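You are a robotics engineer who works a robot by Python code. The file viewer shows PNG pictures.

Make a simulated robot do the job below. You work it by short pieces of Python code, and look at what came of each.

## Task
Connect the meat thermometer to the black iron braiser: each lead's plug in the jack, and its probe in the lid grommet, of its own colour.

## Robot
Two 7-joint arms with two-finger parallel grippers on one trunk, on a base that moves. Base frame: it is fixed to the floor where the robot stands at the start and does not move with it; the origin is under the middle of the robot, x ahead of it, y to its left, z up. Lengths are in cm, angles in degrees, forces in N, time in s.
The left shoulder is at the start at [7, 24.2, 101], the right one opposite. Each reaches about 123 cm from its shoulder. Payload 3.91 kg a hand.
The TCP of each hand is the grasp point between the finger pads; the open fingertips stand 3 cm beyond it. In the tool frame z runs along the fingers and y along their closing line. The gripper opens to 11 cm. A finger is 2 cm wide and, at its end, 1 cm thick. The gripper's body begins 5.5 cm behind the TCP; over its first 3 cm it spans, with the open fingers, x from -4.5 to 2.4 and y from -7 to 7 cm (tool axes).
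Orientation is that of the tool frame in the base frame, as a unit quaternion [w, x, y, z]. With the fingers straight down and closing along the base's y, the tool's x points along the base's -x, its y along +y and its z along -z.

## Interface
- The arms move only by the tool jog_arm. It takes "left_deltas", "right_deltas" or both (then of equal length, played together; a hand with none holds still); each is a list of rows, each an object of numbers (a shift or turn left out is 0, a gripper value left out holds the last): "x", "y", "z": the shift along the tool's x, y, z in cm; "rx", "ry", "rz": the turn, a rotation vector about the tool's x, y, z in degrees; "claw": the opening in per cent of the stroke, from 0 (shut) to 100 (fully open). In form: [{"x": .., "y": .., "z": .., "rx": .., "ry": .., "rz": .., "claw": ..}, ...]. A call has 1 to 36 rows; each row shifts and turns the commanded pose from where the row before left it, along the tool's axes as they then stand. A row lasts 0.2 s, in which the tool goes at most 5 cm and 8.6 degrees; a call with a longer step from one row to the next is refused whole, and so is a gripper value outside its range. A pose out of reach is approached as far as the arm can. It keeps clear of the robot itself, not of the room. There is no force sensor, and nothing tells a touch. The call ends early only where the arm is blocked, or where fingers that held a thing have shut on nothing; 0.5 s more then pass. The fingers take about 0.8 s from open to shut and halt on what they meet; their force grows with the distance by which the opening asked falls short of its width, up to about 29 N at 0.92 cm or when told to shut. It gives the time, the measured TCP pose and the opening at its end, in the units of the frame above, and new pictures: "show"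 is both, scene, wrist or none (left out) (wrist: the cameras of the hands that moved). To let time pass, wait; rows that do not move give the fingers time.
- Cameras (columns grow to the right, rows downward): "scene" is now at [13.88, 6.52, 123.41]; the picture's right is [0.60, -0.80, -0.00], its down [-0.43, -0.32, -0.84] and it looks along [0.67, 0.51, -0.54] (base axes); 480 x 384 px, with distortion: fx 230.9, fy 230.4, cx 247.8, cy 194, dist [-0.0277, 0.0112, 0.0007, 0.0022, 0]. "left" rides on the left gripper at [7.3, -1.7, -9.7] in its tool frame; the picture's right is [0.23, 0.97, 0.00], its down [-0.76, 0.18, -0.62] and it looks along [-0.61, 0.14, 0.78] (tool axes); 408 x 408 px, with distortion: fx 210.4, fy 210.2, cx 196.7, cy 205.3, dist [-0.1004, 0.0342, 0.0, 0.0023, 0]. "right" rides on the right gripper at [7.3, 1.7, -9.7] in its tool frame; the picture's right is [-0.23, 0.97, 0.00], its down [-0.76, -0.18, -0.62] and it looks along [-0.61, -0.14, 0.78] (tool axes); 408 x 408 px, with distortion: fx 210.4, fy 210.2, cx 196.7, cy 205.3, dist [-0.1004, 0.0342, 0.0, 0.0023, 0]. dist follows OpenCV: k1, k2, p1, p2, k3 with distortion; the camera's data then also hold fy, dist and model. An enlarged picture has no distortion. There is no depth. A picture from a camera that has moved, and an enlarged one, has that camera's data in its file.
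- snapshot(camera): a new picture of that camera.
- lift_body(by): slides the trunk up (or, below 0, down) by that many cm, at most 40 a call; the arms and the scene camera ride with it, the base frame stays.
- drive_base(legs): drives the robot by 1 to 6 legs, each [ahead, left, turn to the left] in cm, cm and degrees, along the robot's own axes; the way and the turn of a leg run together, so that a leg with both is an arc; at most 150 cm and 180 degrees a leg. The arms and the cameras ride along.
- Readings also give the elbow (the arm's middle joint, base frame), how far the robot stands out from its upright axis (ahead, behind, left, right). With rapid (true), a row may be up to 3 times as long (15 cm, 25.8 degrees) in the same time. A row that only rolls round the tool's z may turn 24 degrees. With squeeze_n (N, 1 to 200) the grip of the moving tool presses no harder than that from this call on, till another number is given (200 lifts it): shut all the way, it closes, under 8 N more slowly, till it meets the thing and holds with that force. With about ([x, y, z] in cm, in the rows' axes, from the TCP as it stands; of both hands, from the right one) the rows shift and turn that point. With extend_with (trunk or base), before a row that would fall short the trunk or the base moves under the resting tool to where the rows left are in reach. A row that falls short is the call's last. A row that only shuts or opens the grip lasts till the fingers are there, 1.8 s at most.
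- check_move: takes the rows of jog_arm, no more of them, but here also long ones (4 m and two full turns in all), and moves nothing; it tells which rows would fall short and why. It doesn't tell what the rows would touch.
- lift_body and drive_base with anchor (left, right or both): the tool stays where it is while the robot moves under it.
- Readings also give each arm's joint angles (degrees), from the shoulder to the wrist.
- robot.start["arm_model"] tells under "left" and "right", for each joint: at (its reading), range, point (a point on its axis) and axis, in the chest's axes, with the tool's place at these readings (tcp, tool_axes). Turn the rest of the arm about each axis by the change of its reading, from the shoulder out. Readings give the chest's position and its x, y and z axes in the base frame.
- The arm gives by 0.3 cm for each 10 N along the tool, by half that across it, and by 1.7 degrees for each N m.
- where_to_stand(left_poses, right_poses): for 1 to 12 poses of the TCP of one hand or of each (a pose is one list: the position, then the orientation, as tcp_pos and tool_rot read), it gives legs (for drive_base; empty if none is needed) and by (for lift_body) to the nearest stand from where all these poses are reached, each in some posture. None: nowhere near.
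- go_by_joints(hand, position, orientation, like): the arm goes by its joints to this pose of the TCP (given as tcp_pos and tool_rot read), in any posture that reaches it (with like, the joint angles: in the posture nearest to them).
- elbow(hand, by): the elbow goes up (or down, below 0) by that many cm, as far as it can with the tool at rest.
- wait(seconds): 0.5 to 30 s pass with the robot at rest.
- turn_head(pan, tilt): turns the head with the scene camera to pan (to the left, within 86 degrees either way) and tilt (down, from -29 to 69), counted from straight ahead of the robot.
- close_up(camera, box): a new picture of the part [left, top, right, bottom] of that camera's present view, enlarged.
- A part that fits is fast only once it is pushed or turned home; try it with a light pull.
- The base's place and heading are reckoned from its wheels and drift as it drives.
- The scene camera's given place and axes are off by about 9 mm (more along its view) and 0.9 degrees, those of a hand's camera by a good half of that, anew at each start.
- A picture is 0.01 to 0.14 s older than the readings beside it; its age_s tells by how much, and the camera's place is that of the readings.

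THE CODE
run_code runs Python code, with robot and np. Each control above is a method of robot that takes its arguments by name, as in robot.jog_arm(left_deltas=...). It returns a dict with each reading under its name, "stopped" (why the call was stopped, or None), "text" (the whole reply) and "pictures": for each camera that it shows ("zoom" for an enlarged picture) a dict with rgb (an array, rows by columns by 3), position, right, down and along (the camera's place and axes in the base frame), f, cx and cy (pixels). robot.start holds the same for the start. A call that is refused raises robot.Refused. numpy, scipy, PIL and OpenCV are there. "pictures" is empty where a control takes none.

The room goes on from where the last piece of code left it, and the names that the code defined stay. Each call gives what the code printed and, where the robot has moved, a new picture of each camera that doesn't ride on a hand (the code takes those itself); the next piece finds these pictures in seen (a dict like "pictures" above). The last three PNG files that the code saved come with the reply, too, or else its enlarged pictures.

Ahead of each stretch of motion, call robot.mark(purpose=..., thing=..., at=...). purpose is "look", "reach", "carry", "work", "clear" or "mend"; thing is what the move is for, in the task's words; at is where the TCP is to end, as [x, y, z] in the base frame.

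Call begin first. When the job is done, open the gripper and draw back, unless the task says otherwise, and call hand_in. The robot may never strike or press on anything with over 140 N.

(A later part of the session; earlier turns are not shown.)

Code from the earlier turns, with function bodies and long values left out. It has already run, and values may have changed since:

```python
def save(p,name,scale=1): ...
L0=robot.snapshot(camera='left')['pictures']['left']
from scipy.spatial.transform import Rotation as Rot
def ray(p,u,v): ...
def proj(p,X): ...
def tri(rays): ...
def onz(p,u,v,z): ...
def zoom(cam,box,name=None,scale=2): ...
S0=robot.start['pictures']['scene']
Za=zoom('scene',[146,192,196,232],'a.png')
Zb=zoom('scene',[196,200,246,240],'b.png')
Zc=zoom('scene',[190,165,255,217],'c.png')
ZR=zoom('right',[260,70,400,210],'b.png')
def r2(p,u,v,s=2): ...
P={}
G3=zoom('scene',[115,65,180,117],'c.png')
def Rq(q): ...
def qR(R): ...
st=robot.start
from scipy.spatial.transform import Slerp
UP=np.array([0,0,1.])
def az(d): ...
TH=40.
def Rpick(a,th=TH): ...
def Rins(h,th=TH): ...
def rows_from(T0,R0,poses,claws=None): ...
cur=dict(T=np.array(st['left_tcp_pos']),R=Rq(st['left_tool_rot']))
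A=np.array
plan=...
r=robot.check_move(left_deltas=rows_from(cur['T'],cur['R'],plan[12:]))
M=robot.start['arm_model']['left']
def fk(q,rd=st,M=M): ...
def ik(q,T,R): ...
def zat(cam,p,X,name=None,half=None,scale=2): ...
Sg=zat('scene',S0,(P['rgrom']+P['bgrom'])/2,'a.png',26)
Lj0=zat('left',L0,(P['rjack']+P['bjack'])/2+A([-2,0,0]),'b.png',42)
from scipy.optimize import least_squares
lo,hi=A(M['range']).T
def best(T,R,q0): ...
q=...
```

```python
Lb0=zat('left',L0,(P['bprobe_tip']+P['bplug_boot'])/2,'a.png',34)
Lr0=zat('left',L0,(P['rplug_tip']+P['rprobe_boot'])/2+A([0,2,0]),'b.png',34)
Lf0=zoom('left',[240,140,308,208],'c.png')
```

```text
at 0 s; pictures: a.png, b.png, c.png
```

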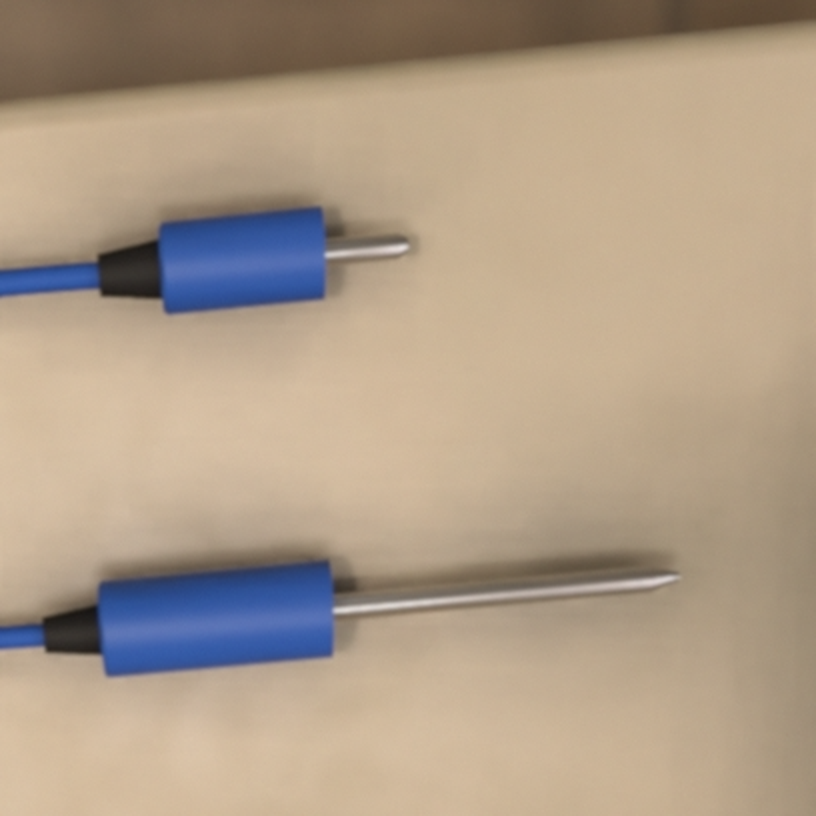

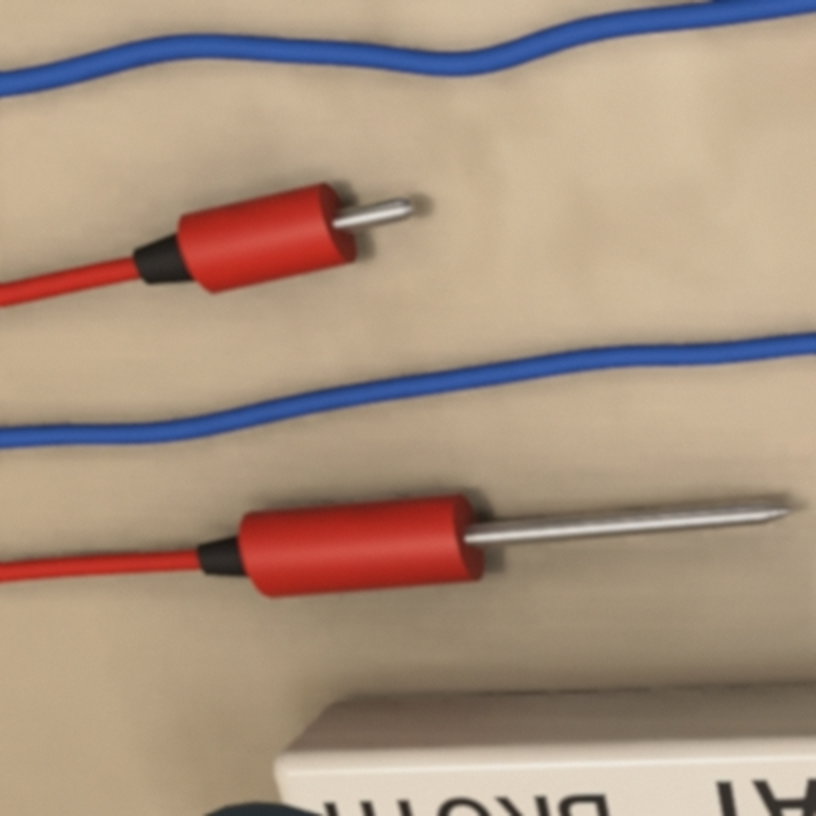

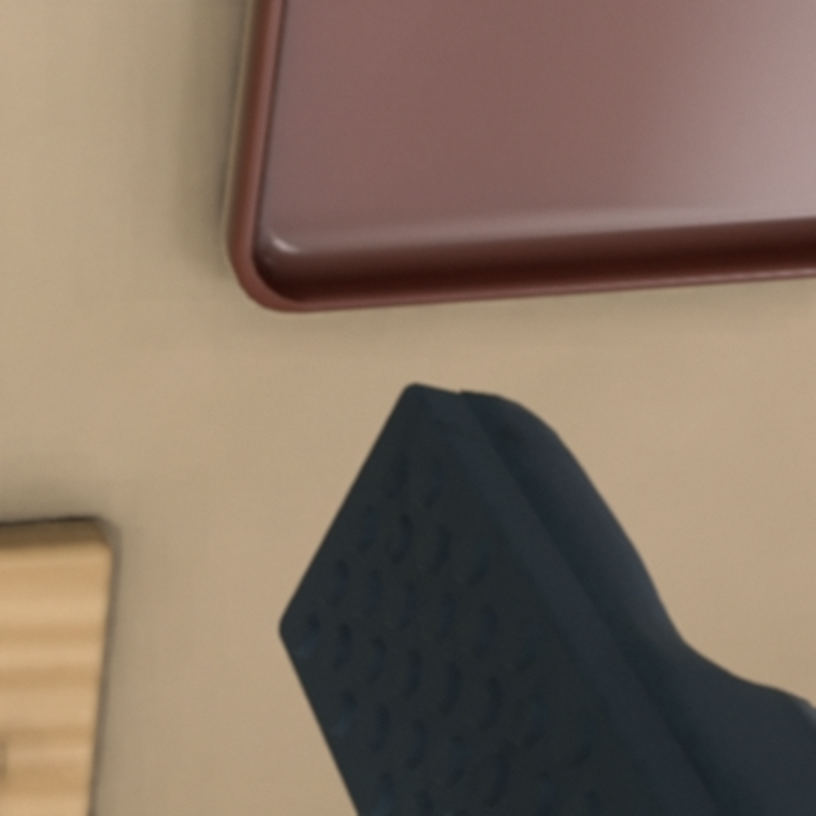

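```python
from scipy.interpolate import PchipInterpolator
cur['claw']=100.
def path(way,v=3.5,w=7.0,nmin=2):
    Ts=[cur['T']]+[A(x[0],float) for x in way];Rs=[cur['R']]+[x[1] for x in way]
    d=[max(np.linalg.norm(Ts[i+1]-Ts[i])/v,np.degrees(Rot.from_matrix(Rs[i].T@Rs[i+1]).magnitude())/w,1e-3) for i in range(len(way))]
    s=np.r_[0,np.cumsum(d)];pi=PchipInterpolator(s,A(Ts));sl=Slerp(s,Rot.from_matrix(A(Rs)))
    n=max(nmin,int(np.ceil(s[-1]+1.7)))
    ww=np.ones(n)
    if n>=5: ww[[0,-1]]=.4;ww[[1,-2]]=.8
    elif n>=3: ww[[0,-1]]=.6
    ss=np.minimum(np.cumsum(ww)/ww.sum()*s[-1],s[-1])
    return [(pi(x),sl(x).as_matrix()) for x in ss]
def go(way,claw=None,v=3.5,w=7.0,nmin=2,check=False,claw_now=False,**kw):
    global rd
    ps=path(way,v,w,nmin);n=len(ps)
    cl=None
    if claw is not None: cl=[claw]+[None]*(n-1)
    rows=rows_from(cur['T'],cur['R'],ps,cl)
    if check: print(n,robot.check_move(left_deltas=rows)['text']);return
    rd=robot.jog_arm(left_deltas=rows,**kw)
    cur['T'],cur['R']=ps[-1]
    if claw is not None: cur['claw']=claw
    rep();return rd
def meas(): return A(rd['left_tcp_pos']),Rq(rd['left_tool_rot'])
def rep():
    T,R=meas()
    print('t',rd['time'],'stopped',rd['stopped'],'T',T,'err',T-cur['T'],'rot err',Rot.from_matrix(R@cur['R'].T).as_rotvec(degrees=True),'gap',rd['left_finger_gap'])
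    print(' q',rd['left_joint angles'],'elbow',rd['left_elbow'],'chest',rd['chest position'],rd['robot x, y, heading'])
def snap(c,name=None,s=2):
    p=robot.snapshot(camera=c)['pictures'][c]
    if name: save(p,name,s)
    return p
T1=A([54.07,43.14,89.0])
robot.mark(purpose='reach',thing='red probe',at=[54.07,43.14,83.2])
go([(T1,Rpick(107.7))],claw=28)
L1=snap('left','a.png');S1=snap('scene','b.png')
```

```text
t 4.0 stopped None T [53.94 42.95 89.23] err [-0.13 -0.19  0.23] rot err [-0.36  0.05  0.08] gap 3.07
 q [-29.8, 134.4, 19.9, 130.6, 98.8, -91.7, -15.1] elbow [29.27, 62.03, 132.76] chest [0.85, 0.19, 100.96] [0.07, 0.08, -0.0]
at 4 s; pictures: scene, a.png, b.png
```

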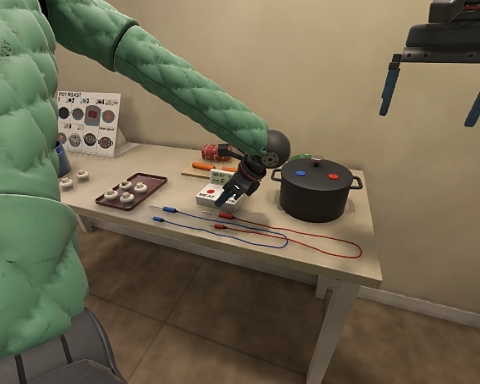

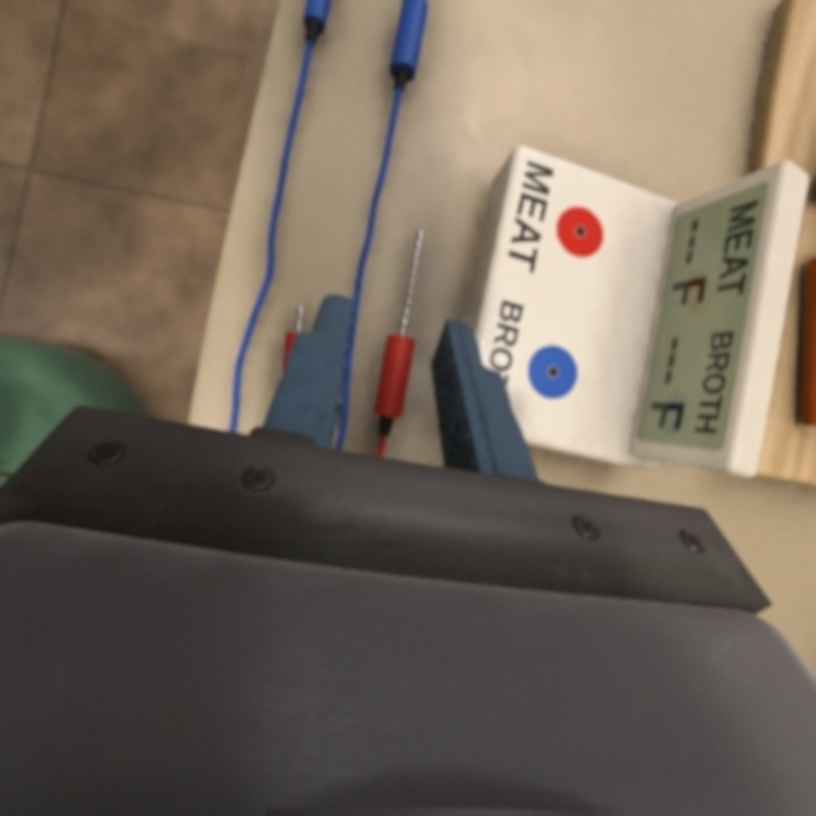

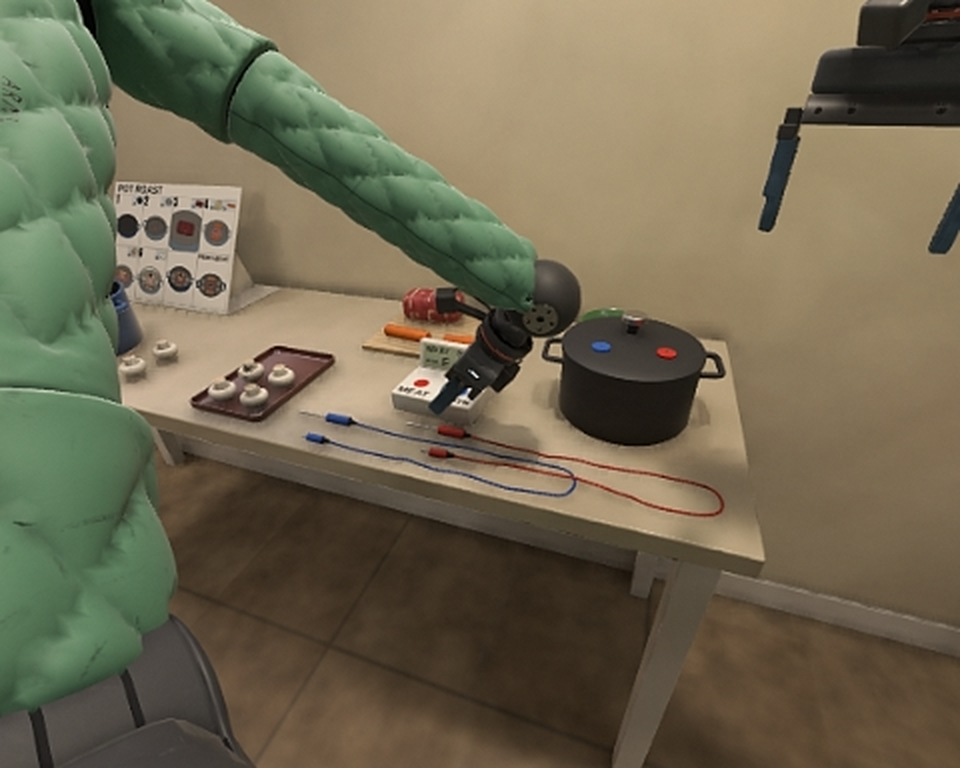

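```python
rd1=rd
L1a=zoom('left',[130,105,260,235],'a.png')
L1b=zoom('left',[225,90,345,210],'b.png')
S1a=zoom('scene',[198,184,254,232],'c.png')
```

```text
at 4 s; pictures: a.png, b.png, c.png
```

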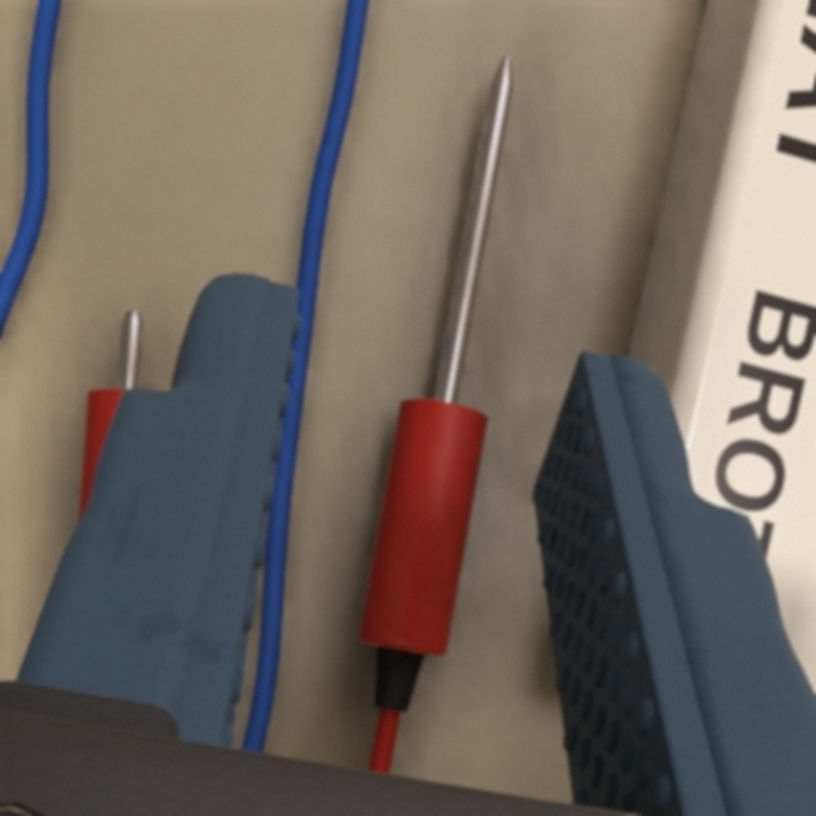

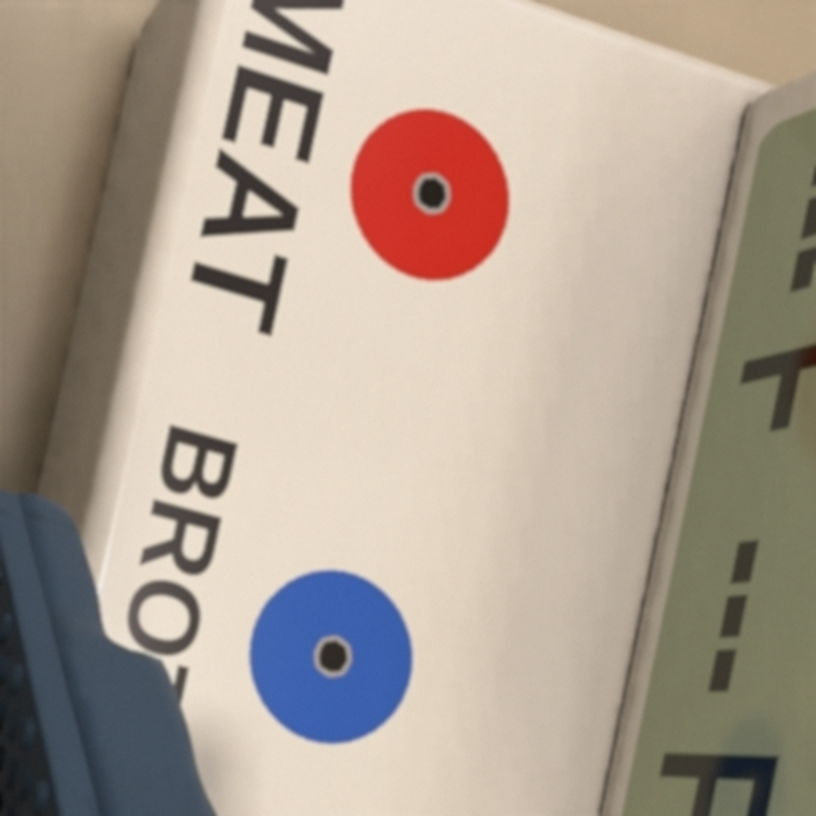

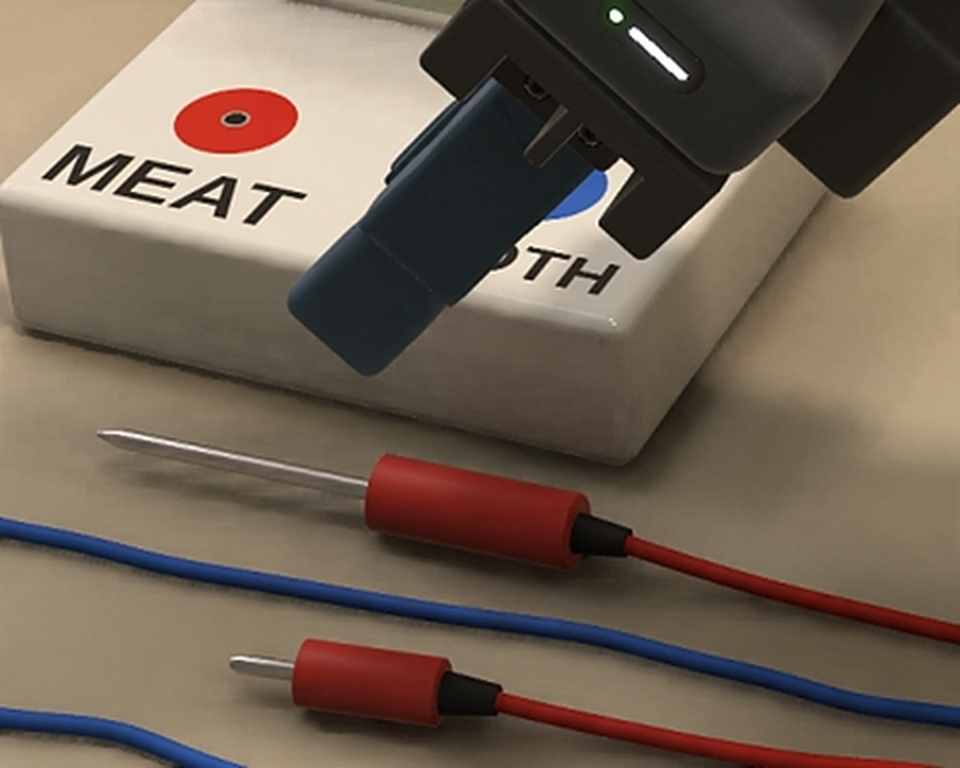

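```python
L1c=zoom('left',[145,0,220,75],'a.png')
L1d=zoom('left',[190,140,258,208],'b.png')
S1b=zoom('scene',[146,192,196,232],'c.png')
```

```text
at 4 s; pictures: a.png, b.png, c.png
```

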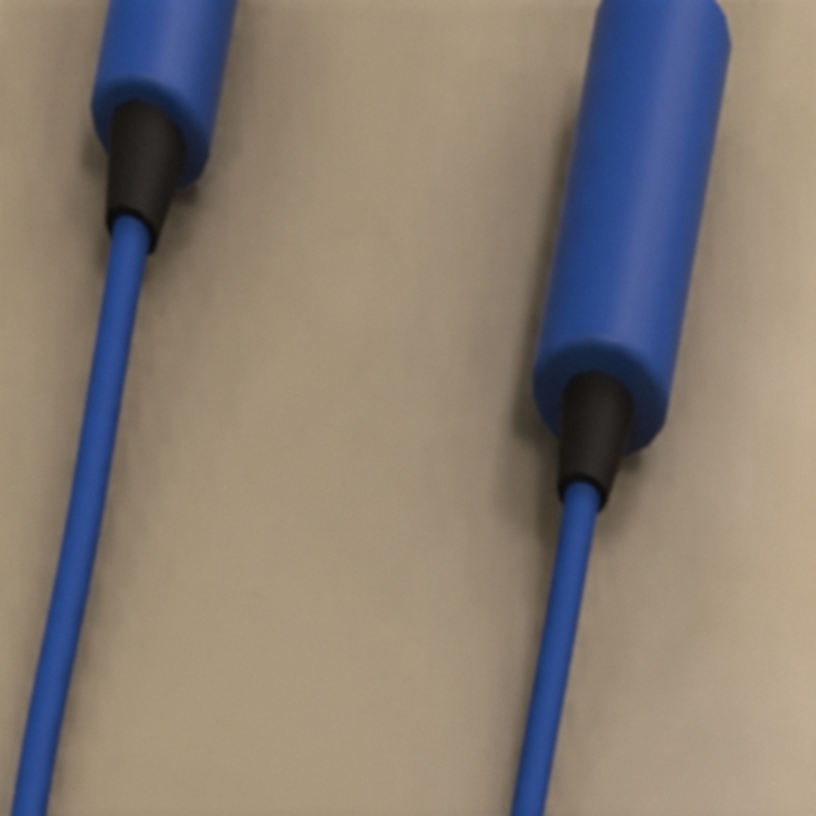

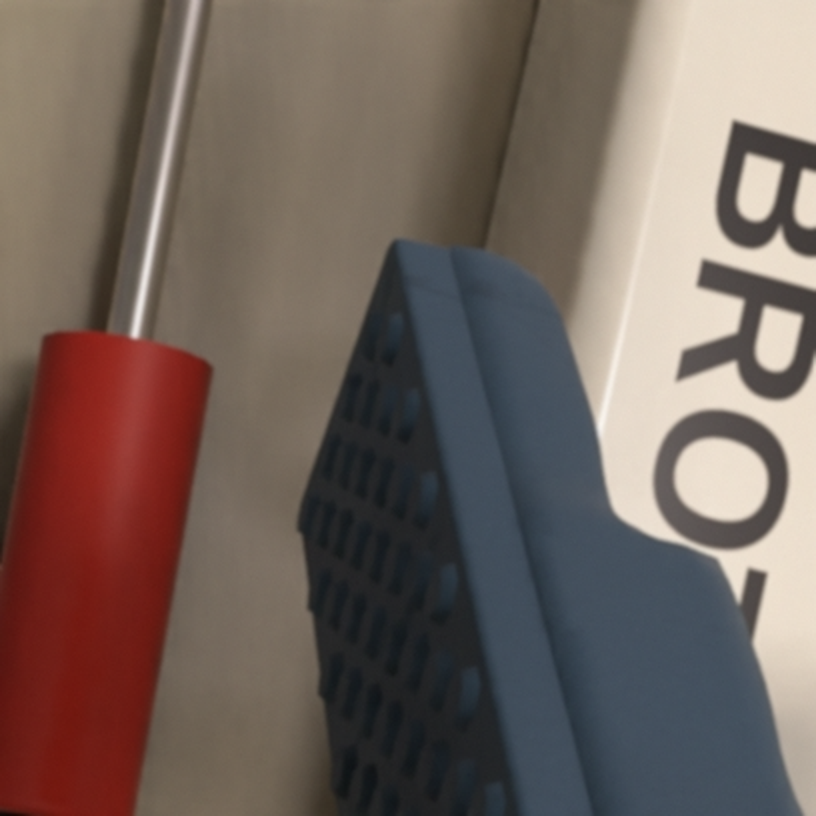

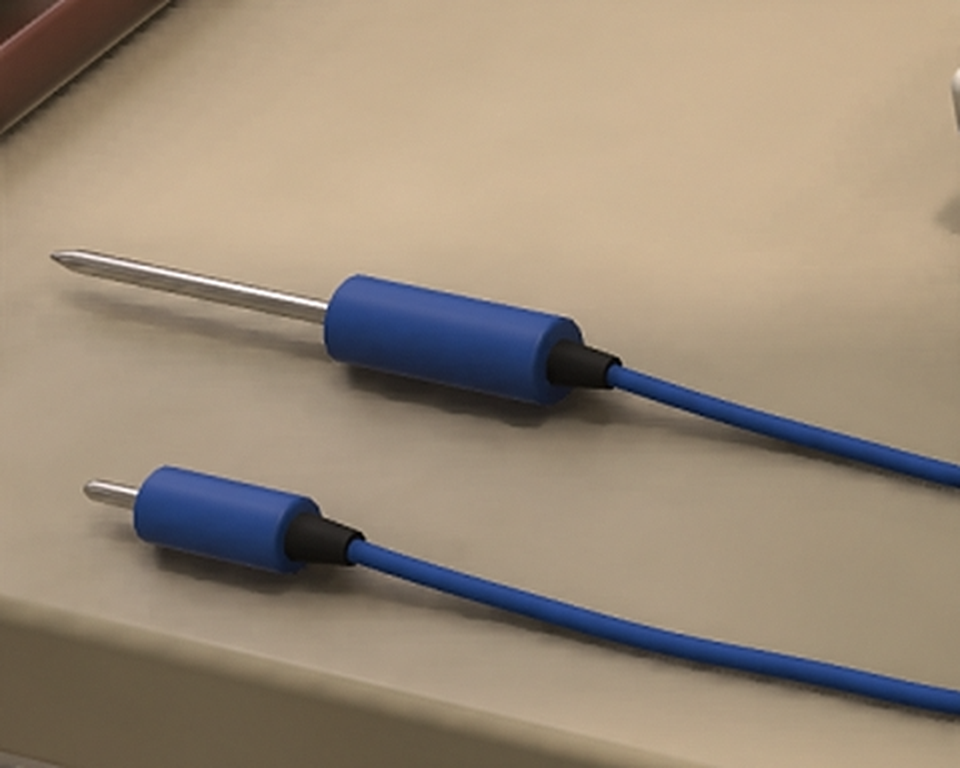

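```python
def camR(p):
    return Rot.from_matrix(np.column_stack([p['right'],p['down'],p['along']])).as_matrix()
for p,r_ in ((L0,st),(L1,rd1)):
    T=A(r_['left_tcp_pos']);R=Rq(r_['left_tool_rot'])
    print(R.T@(p['position']-T),np.round(R.T@camR(p),4).tolist())
# nominal mount: the camera looks at a point on the tool axis
mp=np.mean([Rq(r_['left_tool_rot']).T@(p['position']-A(r_['left_tcp_pos'])) for p,r_ in ((L0,st),(L1,rd1))],0)
mR=Rot.from_matrix([Rq(r_['left_tool_rot']).T@camR(p) for p,r_ in ((L0,st),(L1,rd1))]).mean().as_matrix()
TOOL={}
def addstop(k,p):
    R=camR(p)@mR.T;TOOL[k]=(p['position']-R@mp,R)
addstop(0,L0);addstop(1,L1)
OBS=[]  # cam, stop, pic, u, v, name, sigma, offset
def ob(cam,k,p,u,v,name,s=1.5,off=(0,0,0)): OBS.append((cam,k,p,(u+.5)/2-.5,(v+.5)/2-.5,name,s/2,A(off,float)))
PRI={'T_c+':(A([1,0,3.]),.07),'T_c-':(A([-1,0,3.]),.07)}
for n,u,v in (('bprobe_tip',65,257),('bprobe_boot',627,375),('bplug_tip',98,489),('bplug_boot',369,549)): ob('scene',0,Za,u,v,n,2)
for n,u,v in (('bprobe_tip',51,257),('bprobe_boot',613,372),('bplug_tip',83,489),('bplug_boot',355,548)): ob('scene',1,S1b,u,v,n,2)
for n,u,v in (('rprobe_tip',130,216),('rprobe_boot',764,347),('rplug_tip',289,489),('rplug_boot',610,535)): ob('scene',0,Zb,u,v,n,2)
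for n,u,v in (('rprobe_tip',96,434),('rprobe_boot',628,543),('rplug_tip',229,663),('rplug_boot',498,700),('rjack',235.5,119)): ob('scene',1,S1a,u,v,n,2)
ob('scene',0,Zc,315,393,'rjack');ob('scene',0,Zc,600,453,'bjack')
ob('scene',0,Sg,156,335,'bgrom');ob('scene',0,Sg,749,393,'rgrom')
ob('right',0,ZR,507,321,'bgrom');ob('right',0,ZR,200,494,'rgrom',2.5)
ob('left',0,Lj0,568,507,'rjack');ob('left',0,Lj0,262,515,'bjack')
for n,u,v in (('bprobe_tip',683,576),('bprobe_boot',44,635),('bplug_tip',412,245),('bplug_boot',100,275)): ob('left',0,Lb0,u,v,n,2)
for n,u,v in (('rprobe_tip',795,509),('rprobe_boot',203,558),('rplug_tip',414,207),('rplug_boot',139,266)): ob('left',0,Lr0,u,v,n,2)
for n,u,v in (('rprobe_tip',508,56),('rprobe_boot',391,707),('rplug_tip',134,309)): ob('left',1,L1a,u,v,n,2)
ob('left',1,L1b,432,193,'rjack');ob('left',1,L1b,333,656,'bjack')
ob('left',1,L1c,131,232,'bplug_boot',4);ob('left',1,L1c,583,496,'bprobe_boot',4)
ob('left',0,Lf0,409,381,'T_c+',4,(0,5.52,0));ob('left',0,Lf0,276,630,'T_c-',4,(0,5.52,0))
ob('left',1,L1d,393,237,'T_c+',4,(0,1.535,0));ob('left',1,L1d,297,524,'T_c-',4,(0,1.535,0))
ob('left',1,L1a,299,288,'T_c+',3,(0,-1.535,0))
ob('left',0,Lj0,159,404,'T_c+',4,(0,-5.52,0));ob('left',0,Lj0,162,652,'T_c-',5,(0,-5.52,0))
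ob('scene',0,G3,292,587,'T_c+',3,(0,5.52,0));ob('scene',0,G3,391,569,'T_c-',3,(0,5.52,0))
def rv(x): return Rot.from_rotvec(np.radians(x)).as_matrix()
SOL={}
def toolpose(k,S=None):
    S=S or SOL;T,R=TOOL[k];e=S.get(('n','left',k),np.zeros(6));return T+e[:3],rv(e[3:])@R
def campose(cam,k,p,S=None):
    S=S or SOL;m=S[('m',cam)]
    if cam=='left':
        T,R=toolpose(k,S);c=T+R@mp;C=R@mR
    else:
        e=S.get(('n',cam,k),np.zeros(6));c=p['position']+e[:3];C=rv(e[3:])@camR(p)
    return c+C@m[:3],C@rv(m[3:])
def fix(cam,k,p):
    c,C=campose(cam,k,p);q=dict(p);q.update(position=c,right=C[:,0],down=C[:,1],along=C[:,2]);return q
EXTRA=[]
def BA(verbose=True):
    keys=[('m',c) for c in ('scene','left','right')]+sorted({('n',o[0],o[1]) for o in OBS})+sorted({('p',o[5]) for o in OBS})
    x0=[];sl={}
    for k in keys:
        v=SOL.get(k)
        if v is None: v=np.zeros(6) if k[0]!='p' else (PRI[k[1]][0] if k[1] in PRI else P[k[1]])
        sl[k]=slice(len(x0),len(x0)+len(v));x0+=list(v)
    def f(x):
        S={k:x[s] for k,s in sl.items()};r=[];cc={};tp={}
        for cam,k,p,u,v,n,s,off in OBS:
            if (cam,k) not in cc: cc[cam,k]=campose(cam,k,p,S)
            c,C=cc[cam,k];X=S['p',n]+off
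            if n.startswith('T_'):
                if k not in tp: tp[k]=toolpose(k,S)
                X=tp[k][0]+tp[k][1]@X
            d=C.T@(X-c);r+=[(p['cx']+p['f']*d[0]/d[2]-u)/s,(p['cy']+p['f']*d[1]/d[2]-v)/s]
        for k in keys:
            if k[0]=='m': r+=list(S[k]/(A([.5,.5,.8,.55,.55,.55])*(1 if k[1]=='scene' else .55)))
            elif k[0]=='n': r+=list(S[k]/A([.03]*3+[.06]*3))
            elif k[1] in PRI: r+=list((S[k]-PRI[k[1]][0])/PRI[k[1]][1])
        for g in EXTRA: r+=list(np.atleast_1d(g(S)))
        return A(r)
    s=least_squares(f,A(x0),method='lm');cov=np.linalg.inv(s.jac.T@s.jac);sd=np.sqrt(np.diag(cov))
    for k in keys:
        SOL[k]=s.x[sl[k]]
        if k[0]=='p':P[k[1]]=SOL[k]
        if verbose and k[0]!='n': print(k,SOL[k],'+-',sd[sl[k]])
    res=s.fun[:2*len(OBS)].reshape(-1,2);print('cost',2*s.cost,'n',len(res)*2)
    for o,r_ in zip(OBS,res):
        if np.abs(r_).max()>2: print('  big',o[0],o[1],o[5],r_)
EXTRA.append(lambda S:[(S['p','rjack'][2]-S['p','bjack'][2])/.02,(S['p','rgrom'][2]-S['p','bgrom'][2])/.02,(S['p','rprobe_boot'][2]-S['p','bprobe_boot'][2])/.03,(S['p','rplug_boot'][2]-S['p','bplug_boot'][2])/.03])
BA()
```

```text
[ 7.45 -1.64 -9.7 ] [[0.2297, -0.76, -0.608], [0.9733, 0.1807, 0.1418], [0.0021, -0.6243, 0.7812]]
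[ 7.3  -1.89 -9.62] [[0.2255, -0.7629, -0.6059], [0.9742, 0.1748, 0.1424], [-0.0027, -0.6224, 0.7827]]
('m', 'scene') [ 0.38 -0.35  0.04 -0.28  0.28  0.69] +- [0.22 0.25 0.16 0.21 0.18 0.1 ]
('m', 'left') [-0.04  0.65 -0.12 -0.09  0.21 -0.08] +- [0.06 0.06 0.06 0.13 0.12 0.11]
('m', 'right') [ 0.08  0.05 -0.26  0.    0.11  0.06] +- [0.21 0.26 0.31 0.3  0.26 0.28]
('p', 'T_c+') [ 1.05 -0.03  3.03] +- [0.05 0.05 0.05]
('p', 'T_c-') [-0.92  0.01  3.05] +- [0.05 0.05 0.05]
('p', 'bgrom') [71.38 29.43 92.52] +- [0.53 0.24 0.31]
('p', 'bjack') [60.68 47.79 83.42] +- [0.08 0.06 0.09]
('p', 'bplug_boot') [42.28 57.86 80.5 ] +- [0.05 0.07 0.1 ]
('p', 'bplug_tip') [40.73 62.66 80.47] +- [0.06 0.08 0.1 ]
('p', 'bprobe_boot') [47.5  58.05 80.61] +- [0.06 0.07 0.1 ]
('p', 'bprobe_tip') [44.08 68.57 80.58] +- [0.07 0.09 0.11]
('p', 'rgrom') [74.91 21.11 92.52] +- [0.57 0.18 0.31]
('p', 'rjack') [58.87 54.57 83.42] +- [0.07 0.07 0.09]
('p', 'rplug_boot') [50.74 40.67 80.5 ] +- [0.06 0.06 0.1 ]
('p', 'rplug_tip') [48.74 45.29 80.46] +- [0.05 0.06 0.1 ]
('p', 'rprobe_boot') [55.4  41.53 80.6 ] +- [0.07 0.06 0.1 ]
('p', 'rprobe_tip') [52.05 52.08 80.55] +- [0.06 0.06 0.1 ]
cost 56.11930781296934 n 98
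  big left 1 T_c+ [-2.56 -0.76]
  big left 1 T_c- [-1.3  -2.07]
  big left 1 T_c+ [2.27 0.31]
at 4 s; pictures: none, as the robot has not moved
```

```python
r=robot.snapshot(camera='left');print(r['text']);print(r.keys())
print(r['pictures']['left']['position'],L1['position'],L1a['position'],L1d['position'])
print(TOOL[1][0],toolpose(1)[0],cur['T'],rd1['left_tcp_pos'])
print(TOOL[0][0],toolpose(0)[0],st['left_tcp_pos'])
print(mp)
for k in SOL:
    if k[0]=='n': print(k,SOL[k])
print(Rot.from_matrix(TOOL[1][1]@cur['R'].T).as_rotvec(degrees=True))
print(Rot.from_matrix(TOOL[0][1]@Rq(st['left_tool_rot']).T).as_rotvec(degrees=True))
print(fk(rd1['left_joint angles'],rd1)[0])
print(rd1['text'])
```

```text
taken
dict_keys(['stopped', 'text', 'taken', 'pictures'])
[ 52.33  41.89 101.3 ] [ 52.33  41.89 101.3 ] [ 52.33  41.89 101.3 ] [ 52.33  41.89 101.3 ]
[53.83 42.9  89.16] [53.83 42.91 89.17] [54.07 43.14 89.  ] [53.94, 42.95, 89.23]
[ 46.86  59.58 115.09] [ 46.86  59.57 115.07] [46.92, 59.46, 115.04]
[ 7.37 -1.77 -9.66]
('n', 'left', 0) [-0.   -0.01 -0.02 -0.01  0.   -0.02]
('n', 'left', 1) [ 0.    0.01  0.02  0.01 -0.    0.01]
('n', 'right', 0) [-0.  0.  0.  0. -0.  0.]
('n', 'scene', 0) [-0.   -0.01  0.01  0.    0.01 -0.  ]
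('n', 'scene', 1) [ 0.01  0.01 -0.   -0.   -0.   -0.01]
[-0.27  0.07 -0.09]
[-0.12 -0.1   0.12]
[53.33 42.6  89.9 ]
time: 4.0
left_tcp_pos: [53.94, 42.95, 89.23]
left_tool_rot: [-0.275, 0.555, 0.76, 0.199]
left_finger_gap: 3.07
left_joint angles: [-29.8, 134.4, 19.9, 130.6, 98.8, -91.7, -15.1]
left_elbow: [29.27, 62.03, 132.76]
right_tcp_pos: [63.8, 5.96, 116.02]
right_tool_rot: [-0.001, 0.0, 1.0, -0.001]
right_finger_gap: 11.03
right_joint angles: [101.9, 19.2, -65.2, 100.8, -72.4, 115.3, -92.0]
right_elbow: [57.96, -38.64, 113.44]
left joints allow a turn about the tool's z of: [150.0, -190.0]
trunk travel left (down, up): [-45.5, 48.5]
robot x, y, heading: [0.07, 0.08, -0.0]
stands out: [70.1, 27.0, 72.2, 47.1]
chest position: [0.85, 0.19, 100.96]
chest axes: [[1.0, -0.0001, -0.0087], [0.0001, 1.0, -0.0025], [0.0087, 0.0025, 1.0]]
head pan, tilt: [36.9, 31.9]
at 4 s; pictures: none, as the robot has not moved
```

```python
mp=A([7.31,-1.71,-9.69])
def addstop(k,p,r_):
    R=camR(p)@mR.T;T=p['position']-R@mp
    T2=A(r_['left_tcp_pos']);R2=Rq(r_['left_tool_rot'])
    print('stop',k,'cam-derived',T,'read',T2,'drot',Rot.from_matrix(R@R2.T).as_rotvec(degrees=True))
    Rm=Rot.from_matrix([R,R2]).mean().as_matrix()
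    TOOL[k]=((p['position']-Rm@mp+T2)/2,Rm)
addstop(0,L0,st);addstop(1,L1,rd1)
import inspect
NS=A([.05]*3+[.09]*3)
def BA(verbose=True,show=None):
    keys=[('m',c) for c in ('scene','left','right')]+sorted({('n',o[0],o[1]) for o in OBS}|{('n','left',k) for k in TOOL})+sorted({('p',o[5]) for o in OBS})
    x0=[];sl={}
    for k in keys:
        v=SOL.get(k)
        if v is None: v=np.zeros(6) if k[0]!='p' else (PRI[k[1]][0] if k[1] in PRI else P[k[1]])
        sl[k]=slice(len(x0),len(x0)+len(v));x0+=list(v)
    def f(x):
        S={k:x[s] for k,s in sl.items()};r=[];cc={};tp={}
        for cam,k,p,u,v,n,s,off in OBS:
            if (cam,k) not in cc: cc[cam,k]=campose(cam,k,p,S)
            c,C=cc[cam,k];X=S['p',n]+off
            if n.startswith('T_'):
                if k not in tp: tp[k]=toolpose(k,S)
                X=tp[k][0]+tp[k][1]@X
            d=C.T@(X-c);r+=[(p['cx']+p['f']*d[0]/d[2]-u)/s,(p['cy']+p['f']*d[1]/d[2]-v)/s]
        for k in keys:
            if k[0]=='m': r+=list(S[k]/(A([.5,.5,.8,.55,.55,.55])*(1 if k[1]=='scene' else .6)))
            elif k[0]=='n': r+=list(S[k]/NS)
            elif k[1] in PRI: r+=list((S[k]-PRI[k[1]][0])/PRI[k[1]][1])
        for g in EXTRA: r+=list(np.atleast_1d(g(S)))
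        return A(r)
    s=least_squares(f,A(x0),method='lm',xtol=1e-5,ftol=1e-5);cov=np.linalg.inv(s.jac.T@s.jac);sd=np.sqrt(np.diag(cov))
    for k in keys:
        SOL[k]=s.x[sl[k]]
        if k[0]=='p':P[k[1]]=SOL[k]
        if verbose and k[0]!='n' and (show is None or any(t in k[1] for t in show)): print(k,SOL[k],'+-',sd[sl[k]])
    res=s.fun[:2*len(OBS)].reshape(-1,2);print('cost',round(2*s.cost,1),'n',len(res)*2)
    for o,r_ in zip(OBS,res):
        if np.abs(r_).max()>2.7: print('  big',o[0],o[1],o[5],r_)
BA()
F=fix('left',1,L1a)
b=P['rprobe_tip']-P['rprobe_boot'];print('az',np.degrees(np.arctan2(b[1],b[0])),np.linalg.norm(b));b[2]=0;b/=np.linalg.norm(b);a=np.cross(b,UP)
for n,u,v,z in (('hfl',401,402,80.6),('hfr',487,416,80.6),('hrl',361,641,80.6),('hrr',445,654,80.6),('cable',296,450,80.05),('cable',283,560,80.05),('cable',278,660,80.05),('therm',632,340,79.9),('therm',703,10,79.9),('pinl',437,385,80.6),('pinr',459,388,80.6)):
    X=onz(F,u/2-.25,v/2-.25,z)-P['rprobe_boot'];print(n,round(X@b,2),round(X@a,2))
F=fix('left',0,Lb0)
b2=P['bplug_tip']-P['bplug_boot'];print('az',np.degrees(np.arctan2(b2[1],b2[0])),np.linalg.norm(b2));b2[2]=0;b2/=np.linalg.norm(b2);a2=np.cross(b2,UP)
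for u,v in ((160,223),(166,313),(322,207),(324,297)):
    X=onz(F,u/2-.25,v/2-.25,80.5)-P['bplug_boot'];print(round(X@b2,2),round(X@a2,2))
```

```text
stop 0 cam-derived [ 46.8   59.52 115.05] read [ 46.92  59.46 115.04] drot [-0.12 -0.1   0.12]
stop 1 cam-derived [53.75 42.95 89.17] read [53.94 42.95 89.23] drot [ 0.1   0.02 -0.17]
('m', 'scene') [ 0.39 -0.3   0.3  -0.19  0.25  0.66] +- [0.22 0.26 0.19 0.22 0.19 0.12]
('m', 'left') [-0.1   0.56 -0.13 -0.21  0.25 -0.09] +- [0.06 0.07 0.06 0.15 0.13 0.12]
('m', 'right') [ 0.15  0.02 -0.25  0.02  0.15  0.07] +- [0.23 0.29 0.34 0.33 0.28 0.3 ]
('p', 'T_c+') [ 1.03 -0.03  3.02] +- [0.05 0.05 0.05]
('p', 'T_c-') [-0.95  0.01  3.04] +- [0.05 0.05 0.05]
('p', 'bgrom') [71.35 29.51 92.56] +- [0.59 0.26 0.34]
('p', 'bjack') [60.67 47.79 83.51] +- [0.09 0.07 0.11]
('p', 'bplug_boot') [42.35 57.81 80.58] +- [0.06 0.08 0.11]
('p', 'bplug_tip') [40.8  62.6  80.55] +- [0.07 0.09 0.11]
('p', 'bprobe_boot') [47.55 58.   80.7 ] +- [0.07 0.08 0.11]
('p', 'bprobe_tip') [44.14 68.5  80.66] +- [0.08 0.1  0.12]
('p', 'rgrom') [74.87 21.22 92.56] +- [0.62 0.2  0.34]
('p', 'rjack') [58.87 54.53 83.52] +- [0.08 0.08 0.11]
('p', 'rplug_boot') [50.77 40.69 80.58] +- [0.08 0.07 0.11]
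('p', 'rplug_tip') [48.78 45.29 80.55] +- [0.07 0.07 0.11]
('p', 'rprobe_boot') [55.42 41.54 80.69] +- [0.08 0.07 0.11]
('p', 'rprobe_tip') [52.08 52.06 80.65] +- [0.07 0.07 0.11]
cost 48.8 n 98
az 107.61727391373634 11.0352436708537
hfl 4.99 -0.72
hfr 5.06 0.73
hrl 1.0 -0.66
hrr 1.04 0.75
cable 3.95 -2.25
cable 2.11 -2.13
cable 0.45 -1.92
therm 7.04 3.14
therm 13.06 3.37
pinl 5.39 -0.18
pinr 5.42 0.19
az 107.96207032295754 5.0317765559727
1.01 -0.58
1.03 0.6
3.59 -0.58
3.58 0.59
at 4 s; pictures: none, as the robot has not moved
```

```python
def grasp_pose(name,along,lat=0,zc=80.12,th=TH):
    b=P[name+'_tip']-P[name+'_boot'];b[2]=0;b/=np.linalg.norm(b);a=np.cross(b,UP)
    R=Rpick(np.degrees(np.arctan2(b[1],b[0])),th)
    c=P[name+'_boot']+along*b+lat*a;c[2]=zc
    return c-R@A([-1,0,3.]),R
def bias(k):
    T,R=toolpose(k);return T-cur['T'],R@cur['R'].T
Tg,Rg=grasp_pose('rprobe',2.5,0.1,80.15)
bT,bR=bias(1);print(Tg,bT,Rot.from_matrix(bR).as_rotvec(degrees=True))
robot.mark(purpose='reach',thing='red probe',at=Tg.tolist())
go([(Tg-bT,bR.T@Rg)],claw=19.5,v=1.5)
L2=zoom('left',[120,60,280,220],'a.png');addstop(2,L2,rd)
S2=zoom('scene',[198,190,254,238],'b.png')
print(Tg)
```

```text
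[55.11 42.85 83.09] [-0.22 -0.18  0.23] [-0.29  0.07 -0.03]
t 5.6 stopped None T [55.29 42.77 83.1 ] err [-0.04 -0.26  0.24] rot err [-0.4  -0.15  0.04] gap 2.17
 q [-39.2, 133.2, 22.9, 129.0, 93.5, -90.8, -11.0] elbow [33.61, 62.85, 128.4] chest [0.85, 0.33, 101.04] [0.07, 0.08, -0.0]
stop 2 cam-derived [55.28 42.75 83.14] read [55.29 42.77 83.1 ] drot [ 0.16 -0.06  0.06]
[55.11 42.85 83.09]
at 6 s; pictures: scene, a.png, b.png
```

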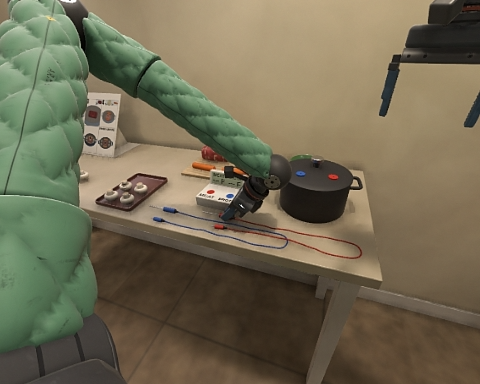

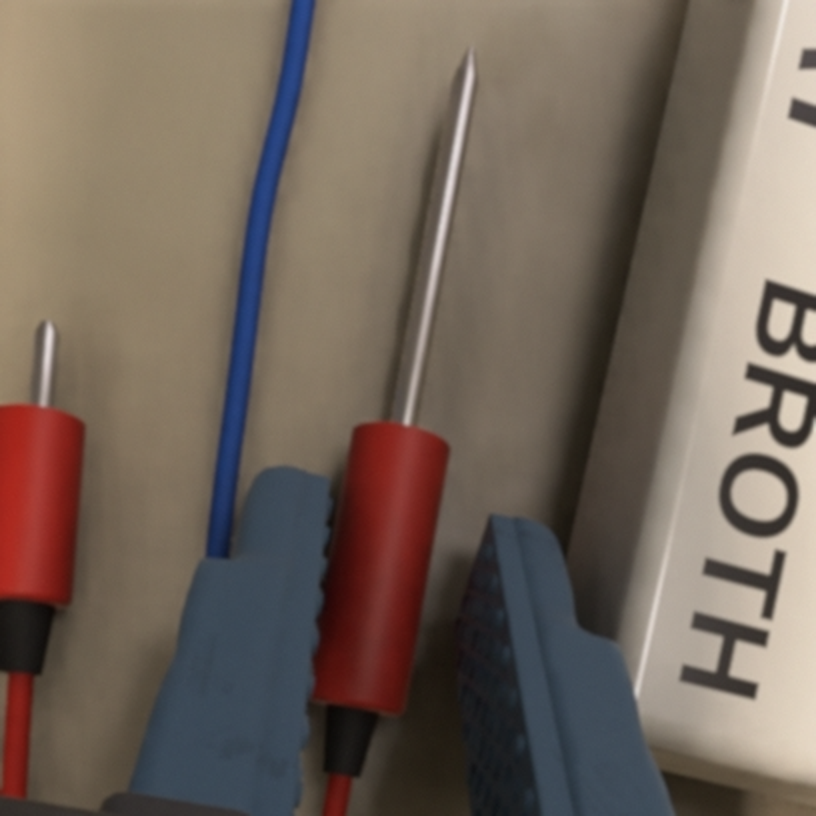

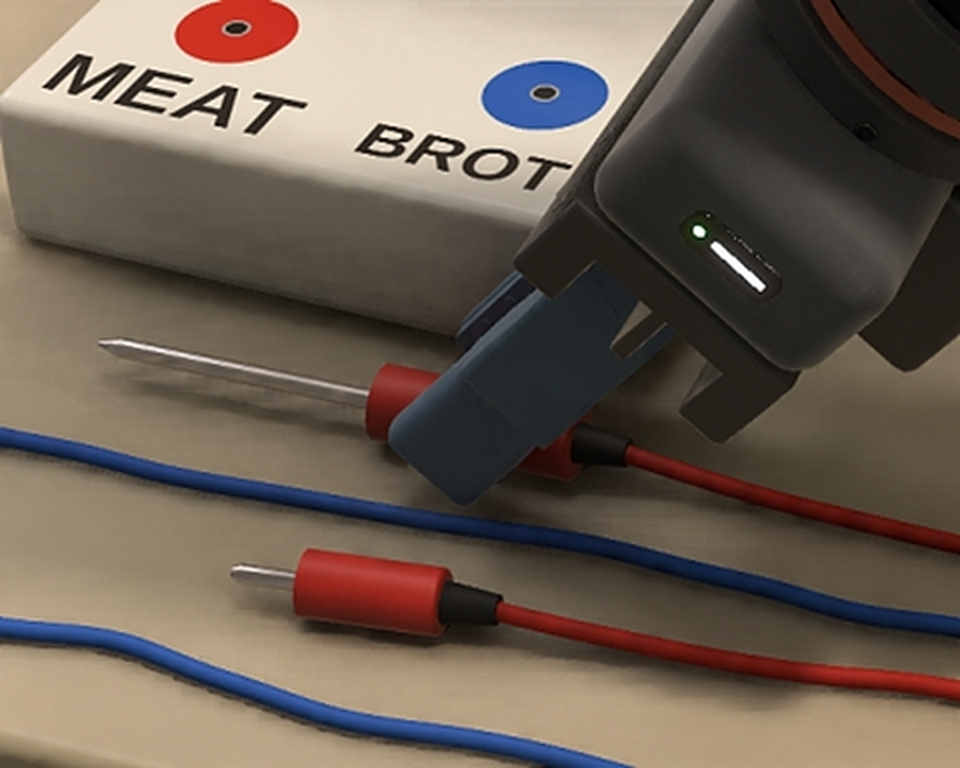

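```python
for n,u,v in (('rprobe_tip',473,45),('rprobe_boot',341,773),('rplug_tip',48,319),('rplug_boot',21,672)): ob('left',2,L2,u,v,n,2)
ob('left',2,L2,331,478,'T_c+',2.5,(0,-1.085,0));ob('left',2,L2,490,514,'T_c+',2.5,(0,1.085,0))
for n,u,v in (('rprobe_tip',97,343),('rprobe_boot',629,452),('rplug_tip',230,571),('rplug_boot',500,609),('rjack',236.5,28),('bjack',545,93)): ob('scene',2,S2,u,v,n,2)
BA()
T,R=toolpose(2);print('corner',T+R@A([-1,0,3]));print(R.T@(P['rprobe_tip']-T),R.T@(P['rprobe_boot']-T))
```

```text
('m', 'scene') [ 0.41 -0.21  0.25 -0.14  0.25  0.65] +- [0.21 0.24 0.17 0.2  0.18 0.11]
('m', 'left') [-0.09  0.54 -0.14 -0.26  0.25 -0.09] +- [0.06 0.06 0.06 0.13 0.12 0.11]
('m', 'right') [ 0.12  0.03 -0.25  0.01  0.13  0.06] +- [0.23 0.28 0.34 0.33 0.28 0.3 ]
('p', 'T_c+') [ 1.04 -0.02  3.02] +- [0.05 0.05 0.05]
('p', 'T_c-') [-0.94  0.01  3.04] +- [0.05 0.05 0.05]
('p', 'bgrom') [71.36 29.46 92.55] +- [0.59 0.26 0.34]
('p', 'bjack') [60.71 47.79 83.46] +- [0.07 0.06 0.09]
('p', 'bplug_boot') [42.36 57.83 80.51] +- [0.06 0.07 0.09]
('p', 'bplug_tip') [40.81 62.62 80.48] +- [0.06 0.08 0.1 ]
('p', 'bprobe_boot') [47.57 58.02 80.64] +- [0.06 0.07 0.09]
('p', 'bprobe_tip') [44.16 68.52 80.6 ] +- [0.07 0.09 0.1 ]
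('p', 'rgrom') [74.88 21.17 92.55] +- [0.62 0.19 0.34]
('p', 'rjack') [58.9  54.55 83.47] +- [0.07 0.07 0.09]
('p', 'rplug_boot') [50.81 40.68 80.51] +- [0.06 0.06 0.09]
('p', 'rplug_tip') [48.79 45.28 80.49] +- [0.05 0.06 0.09]
('p', 'rprobe_boot') [55.45 41.53 80.63] +- [0.06 0.06 0.09]
('p', 'rprobe_tip') [52.1  52.07 80.59] +- [0.06 0.06 0.09]
cost 56.8 n 122
corner [54.93 43.88 80.19]
[ 5.9  -0.2   8.25] [-2.56 -0.21  1.13]
at 6 s; pictures: none, as the robot has not moved
```

```python
def grip(claw,shift=None,extra=0,**kw):
    global rd
    rows=[]
    if shift is not None:
        Tn=cur['T']+shift;rows=rows_from(cur['T'],cur['R'],[(Tn,cur['R'])]);cur['T']=Tn
    rows+=[dict(claw=claw)]+[dict(x=0)]*extra
    rd=robot.jog_arm(left_deltas=rows,**kw);cur['claw']=claw;rep()
grip(0,shift=-0.17*cur['R'][:,1]-0.16*UP)
L3=zoom('left',[120,60,280,220],'a.png');addstop(3,L3,rd)
S3=zoom('scene',[198,190,254,238],'b.png')
```

```text
t 6.3 stopped None T [55.12 42.83 82.99] err [-0.05 -0.15  0.29] rot err [0.05 0.1  0.  ] gap 1.34
 q [-39.5, 133.4, 22.8, 129.1, 93.5, -91.0, -10.9] elbow [33.68, 62.42, 128.37] chest [0.84, 0.29, 101.04] [0.07, 0.08, -0.0]
stop 3 cam-derived [55.06 42.88 83.03] read [55.12 42.83 82.99] drot [0.01 0.13 0.03]
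at 6 s; pictures: scene, a.png, b.png
```

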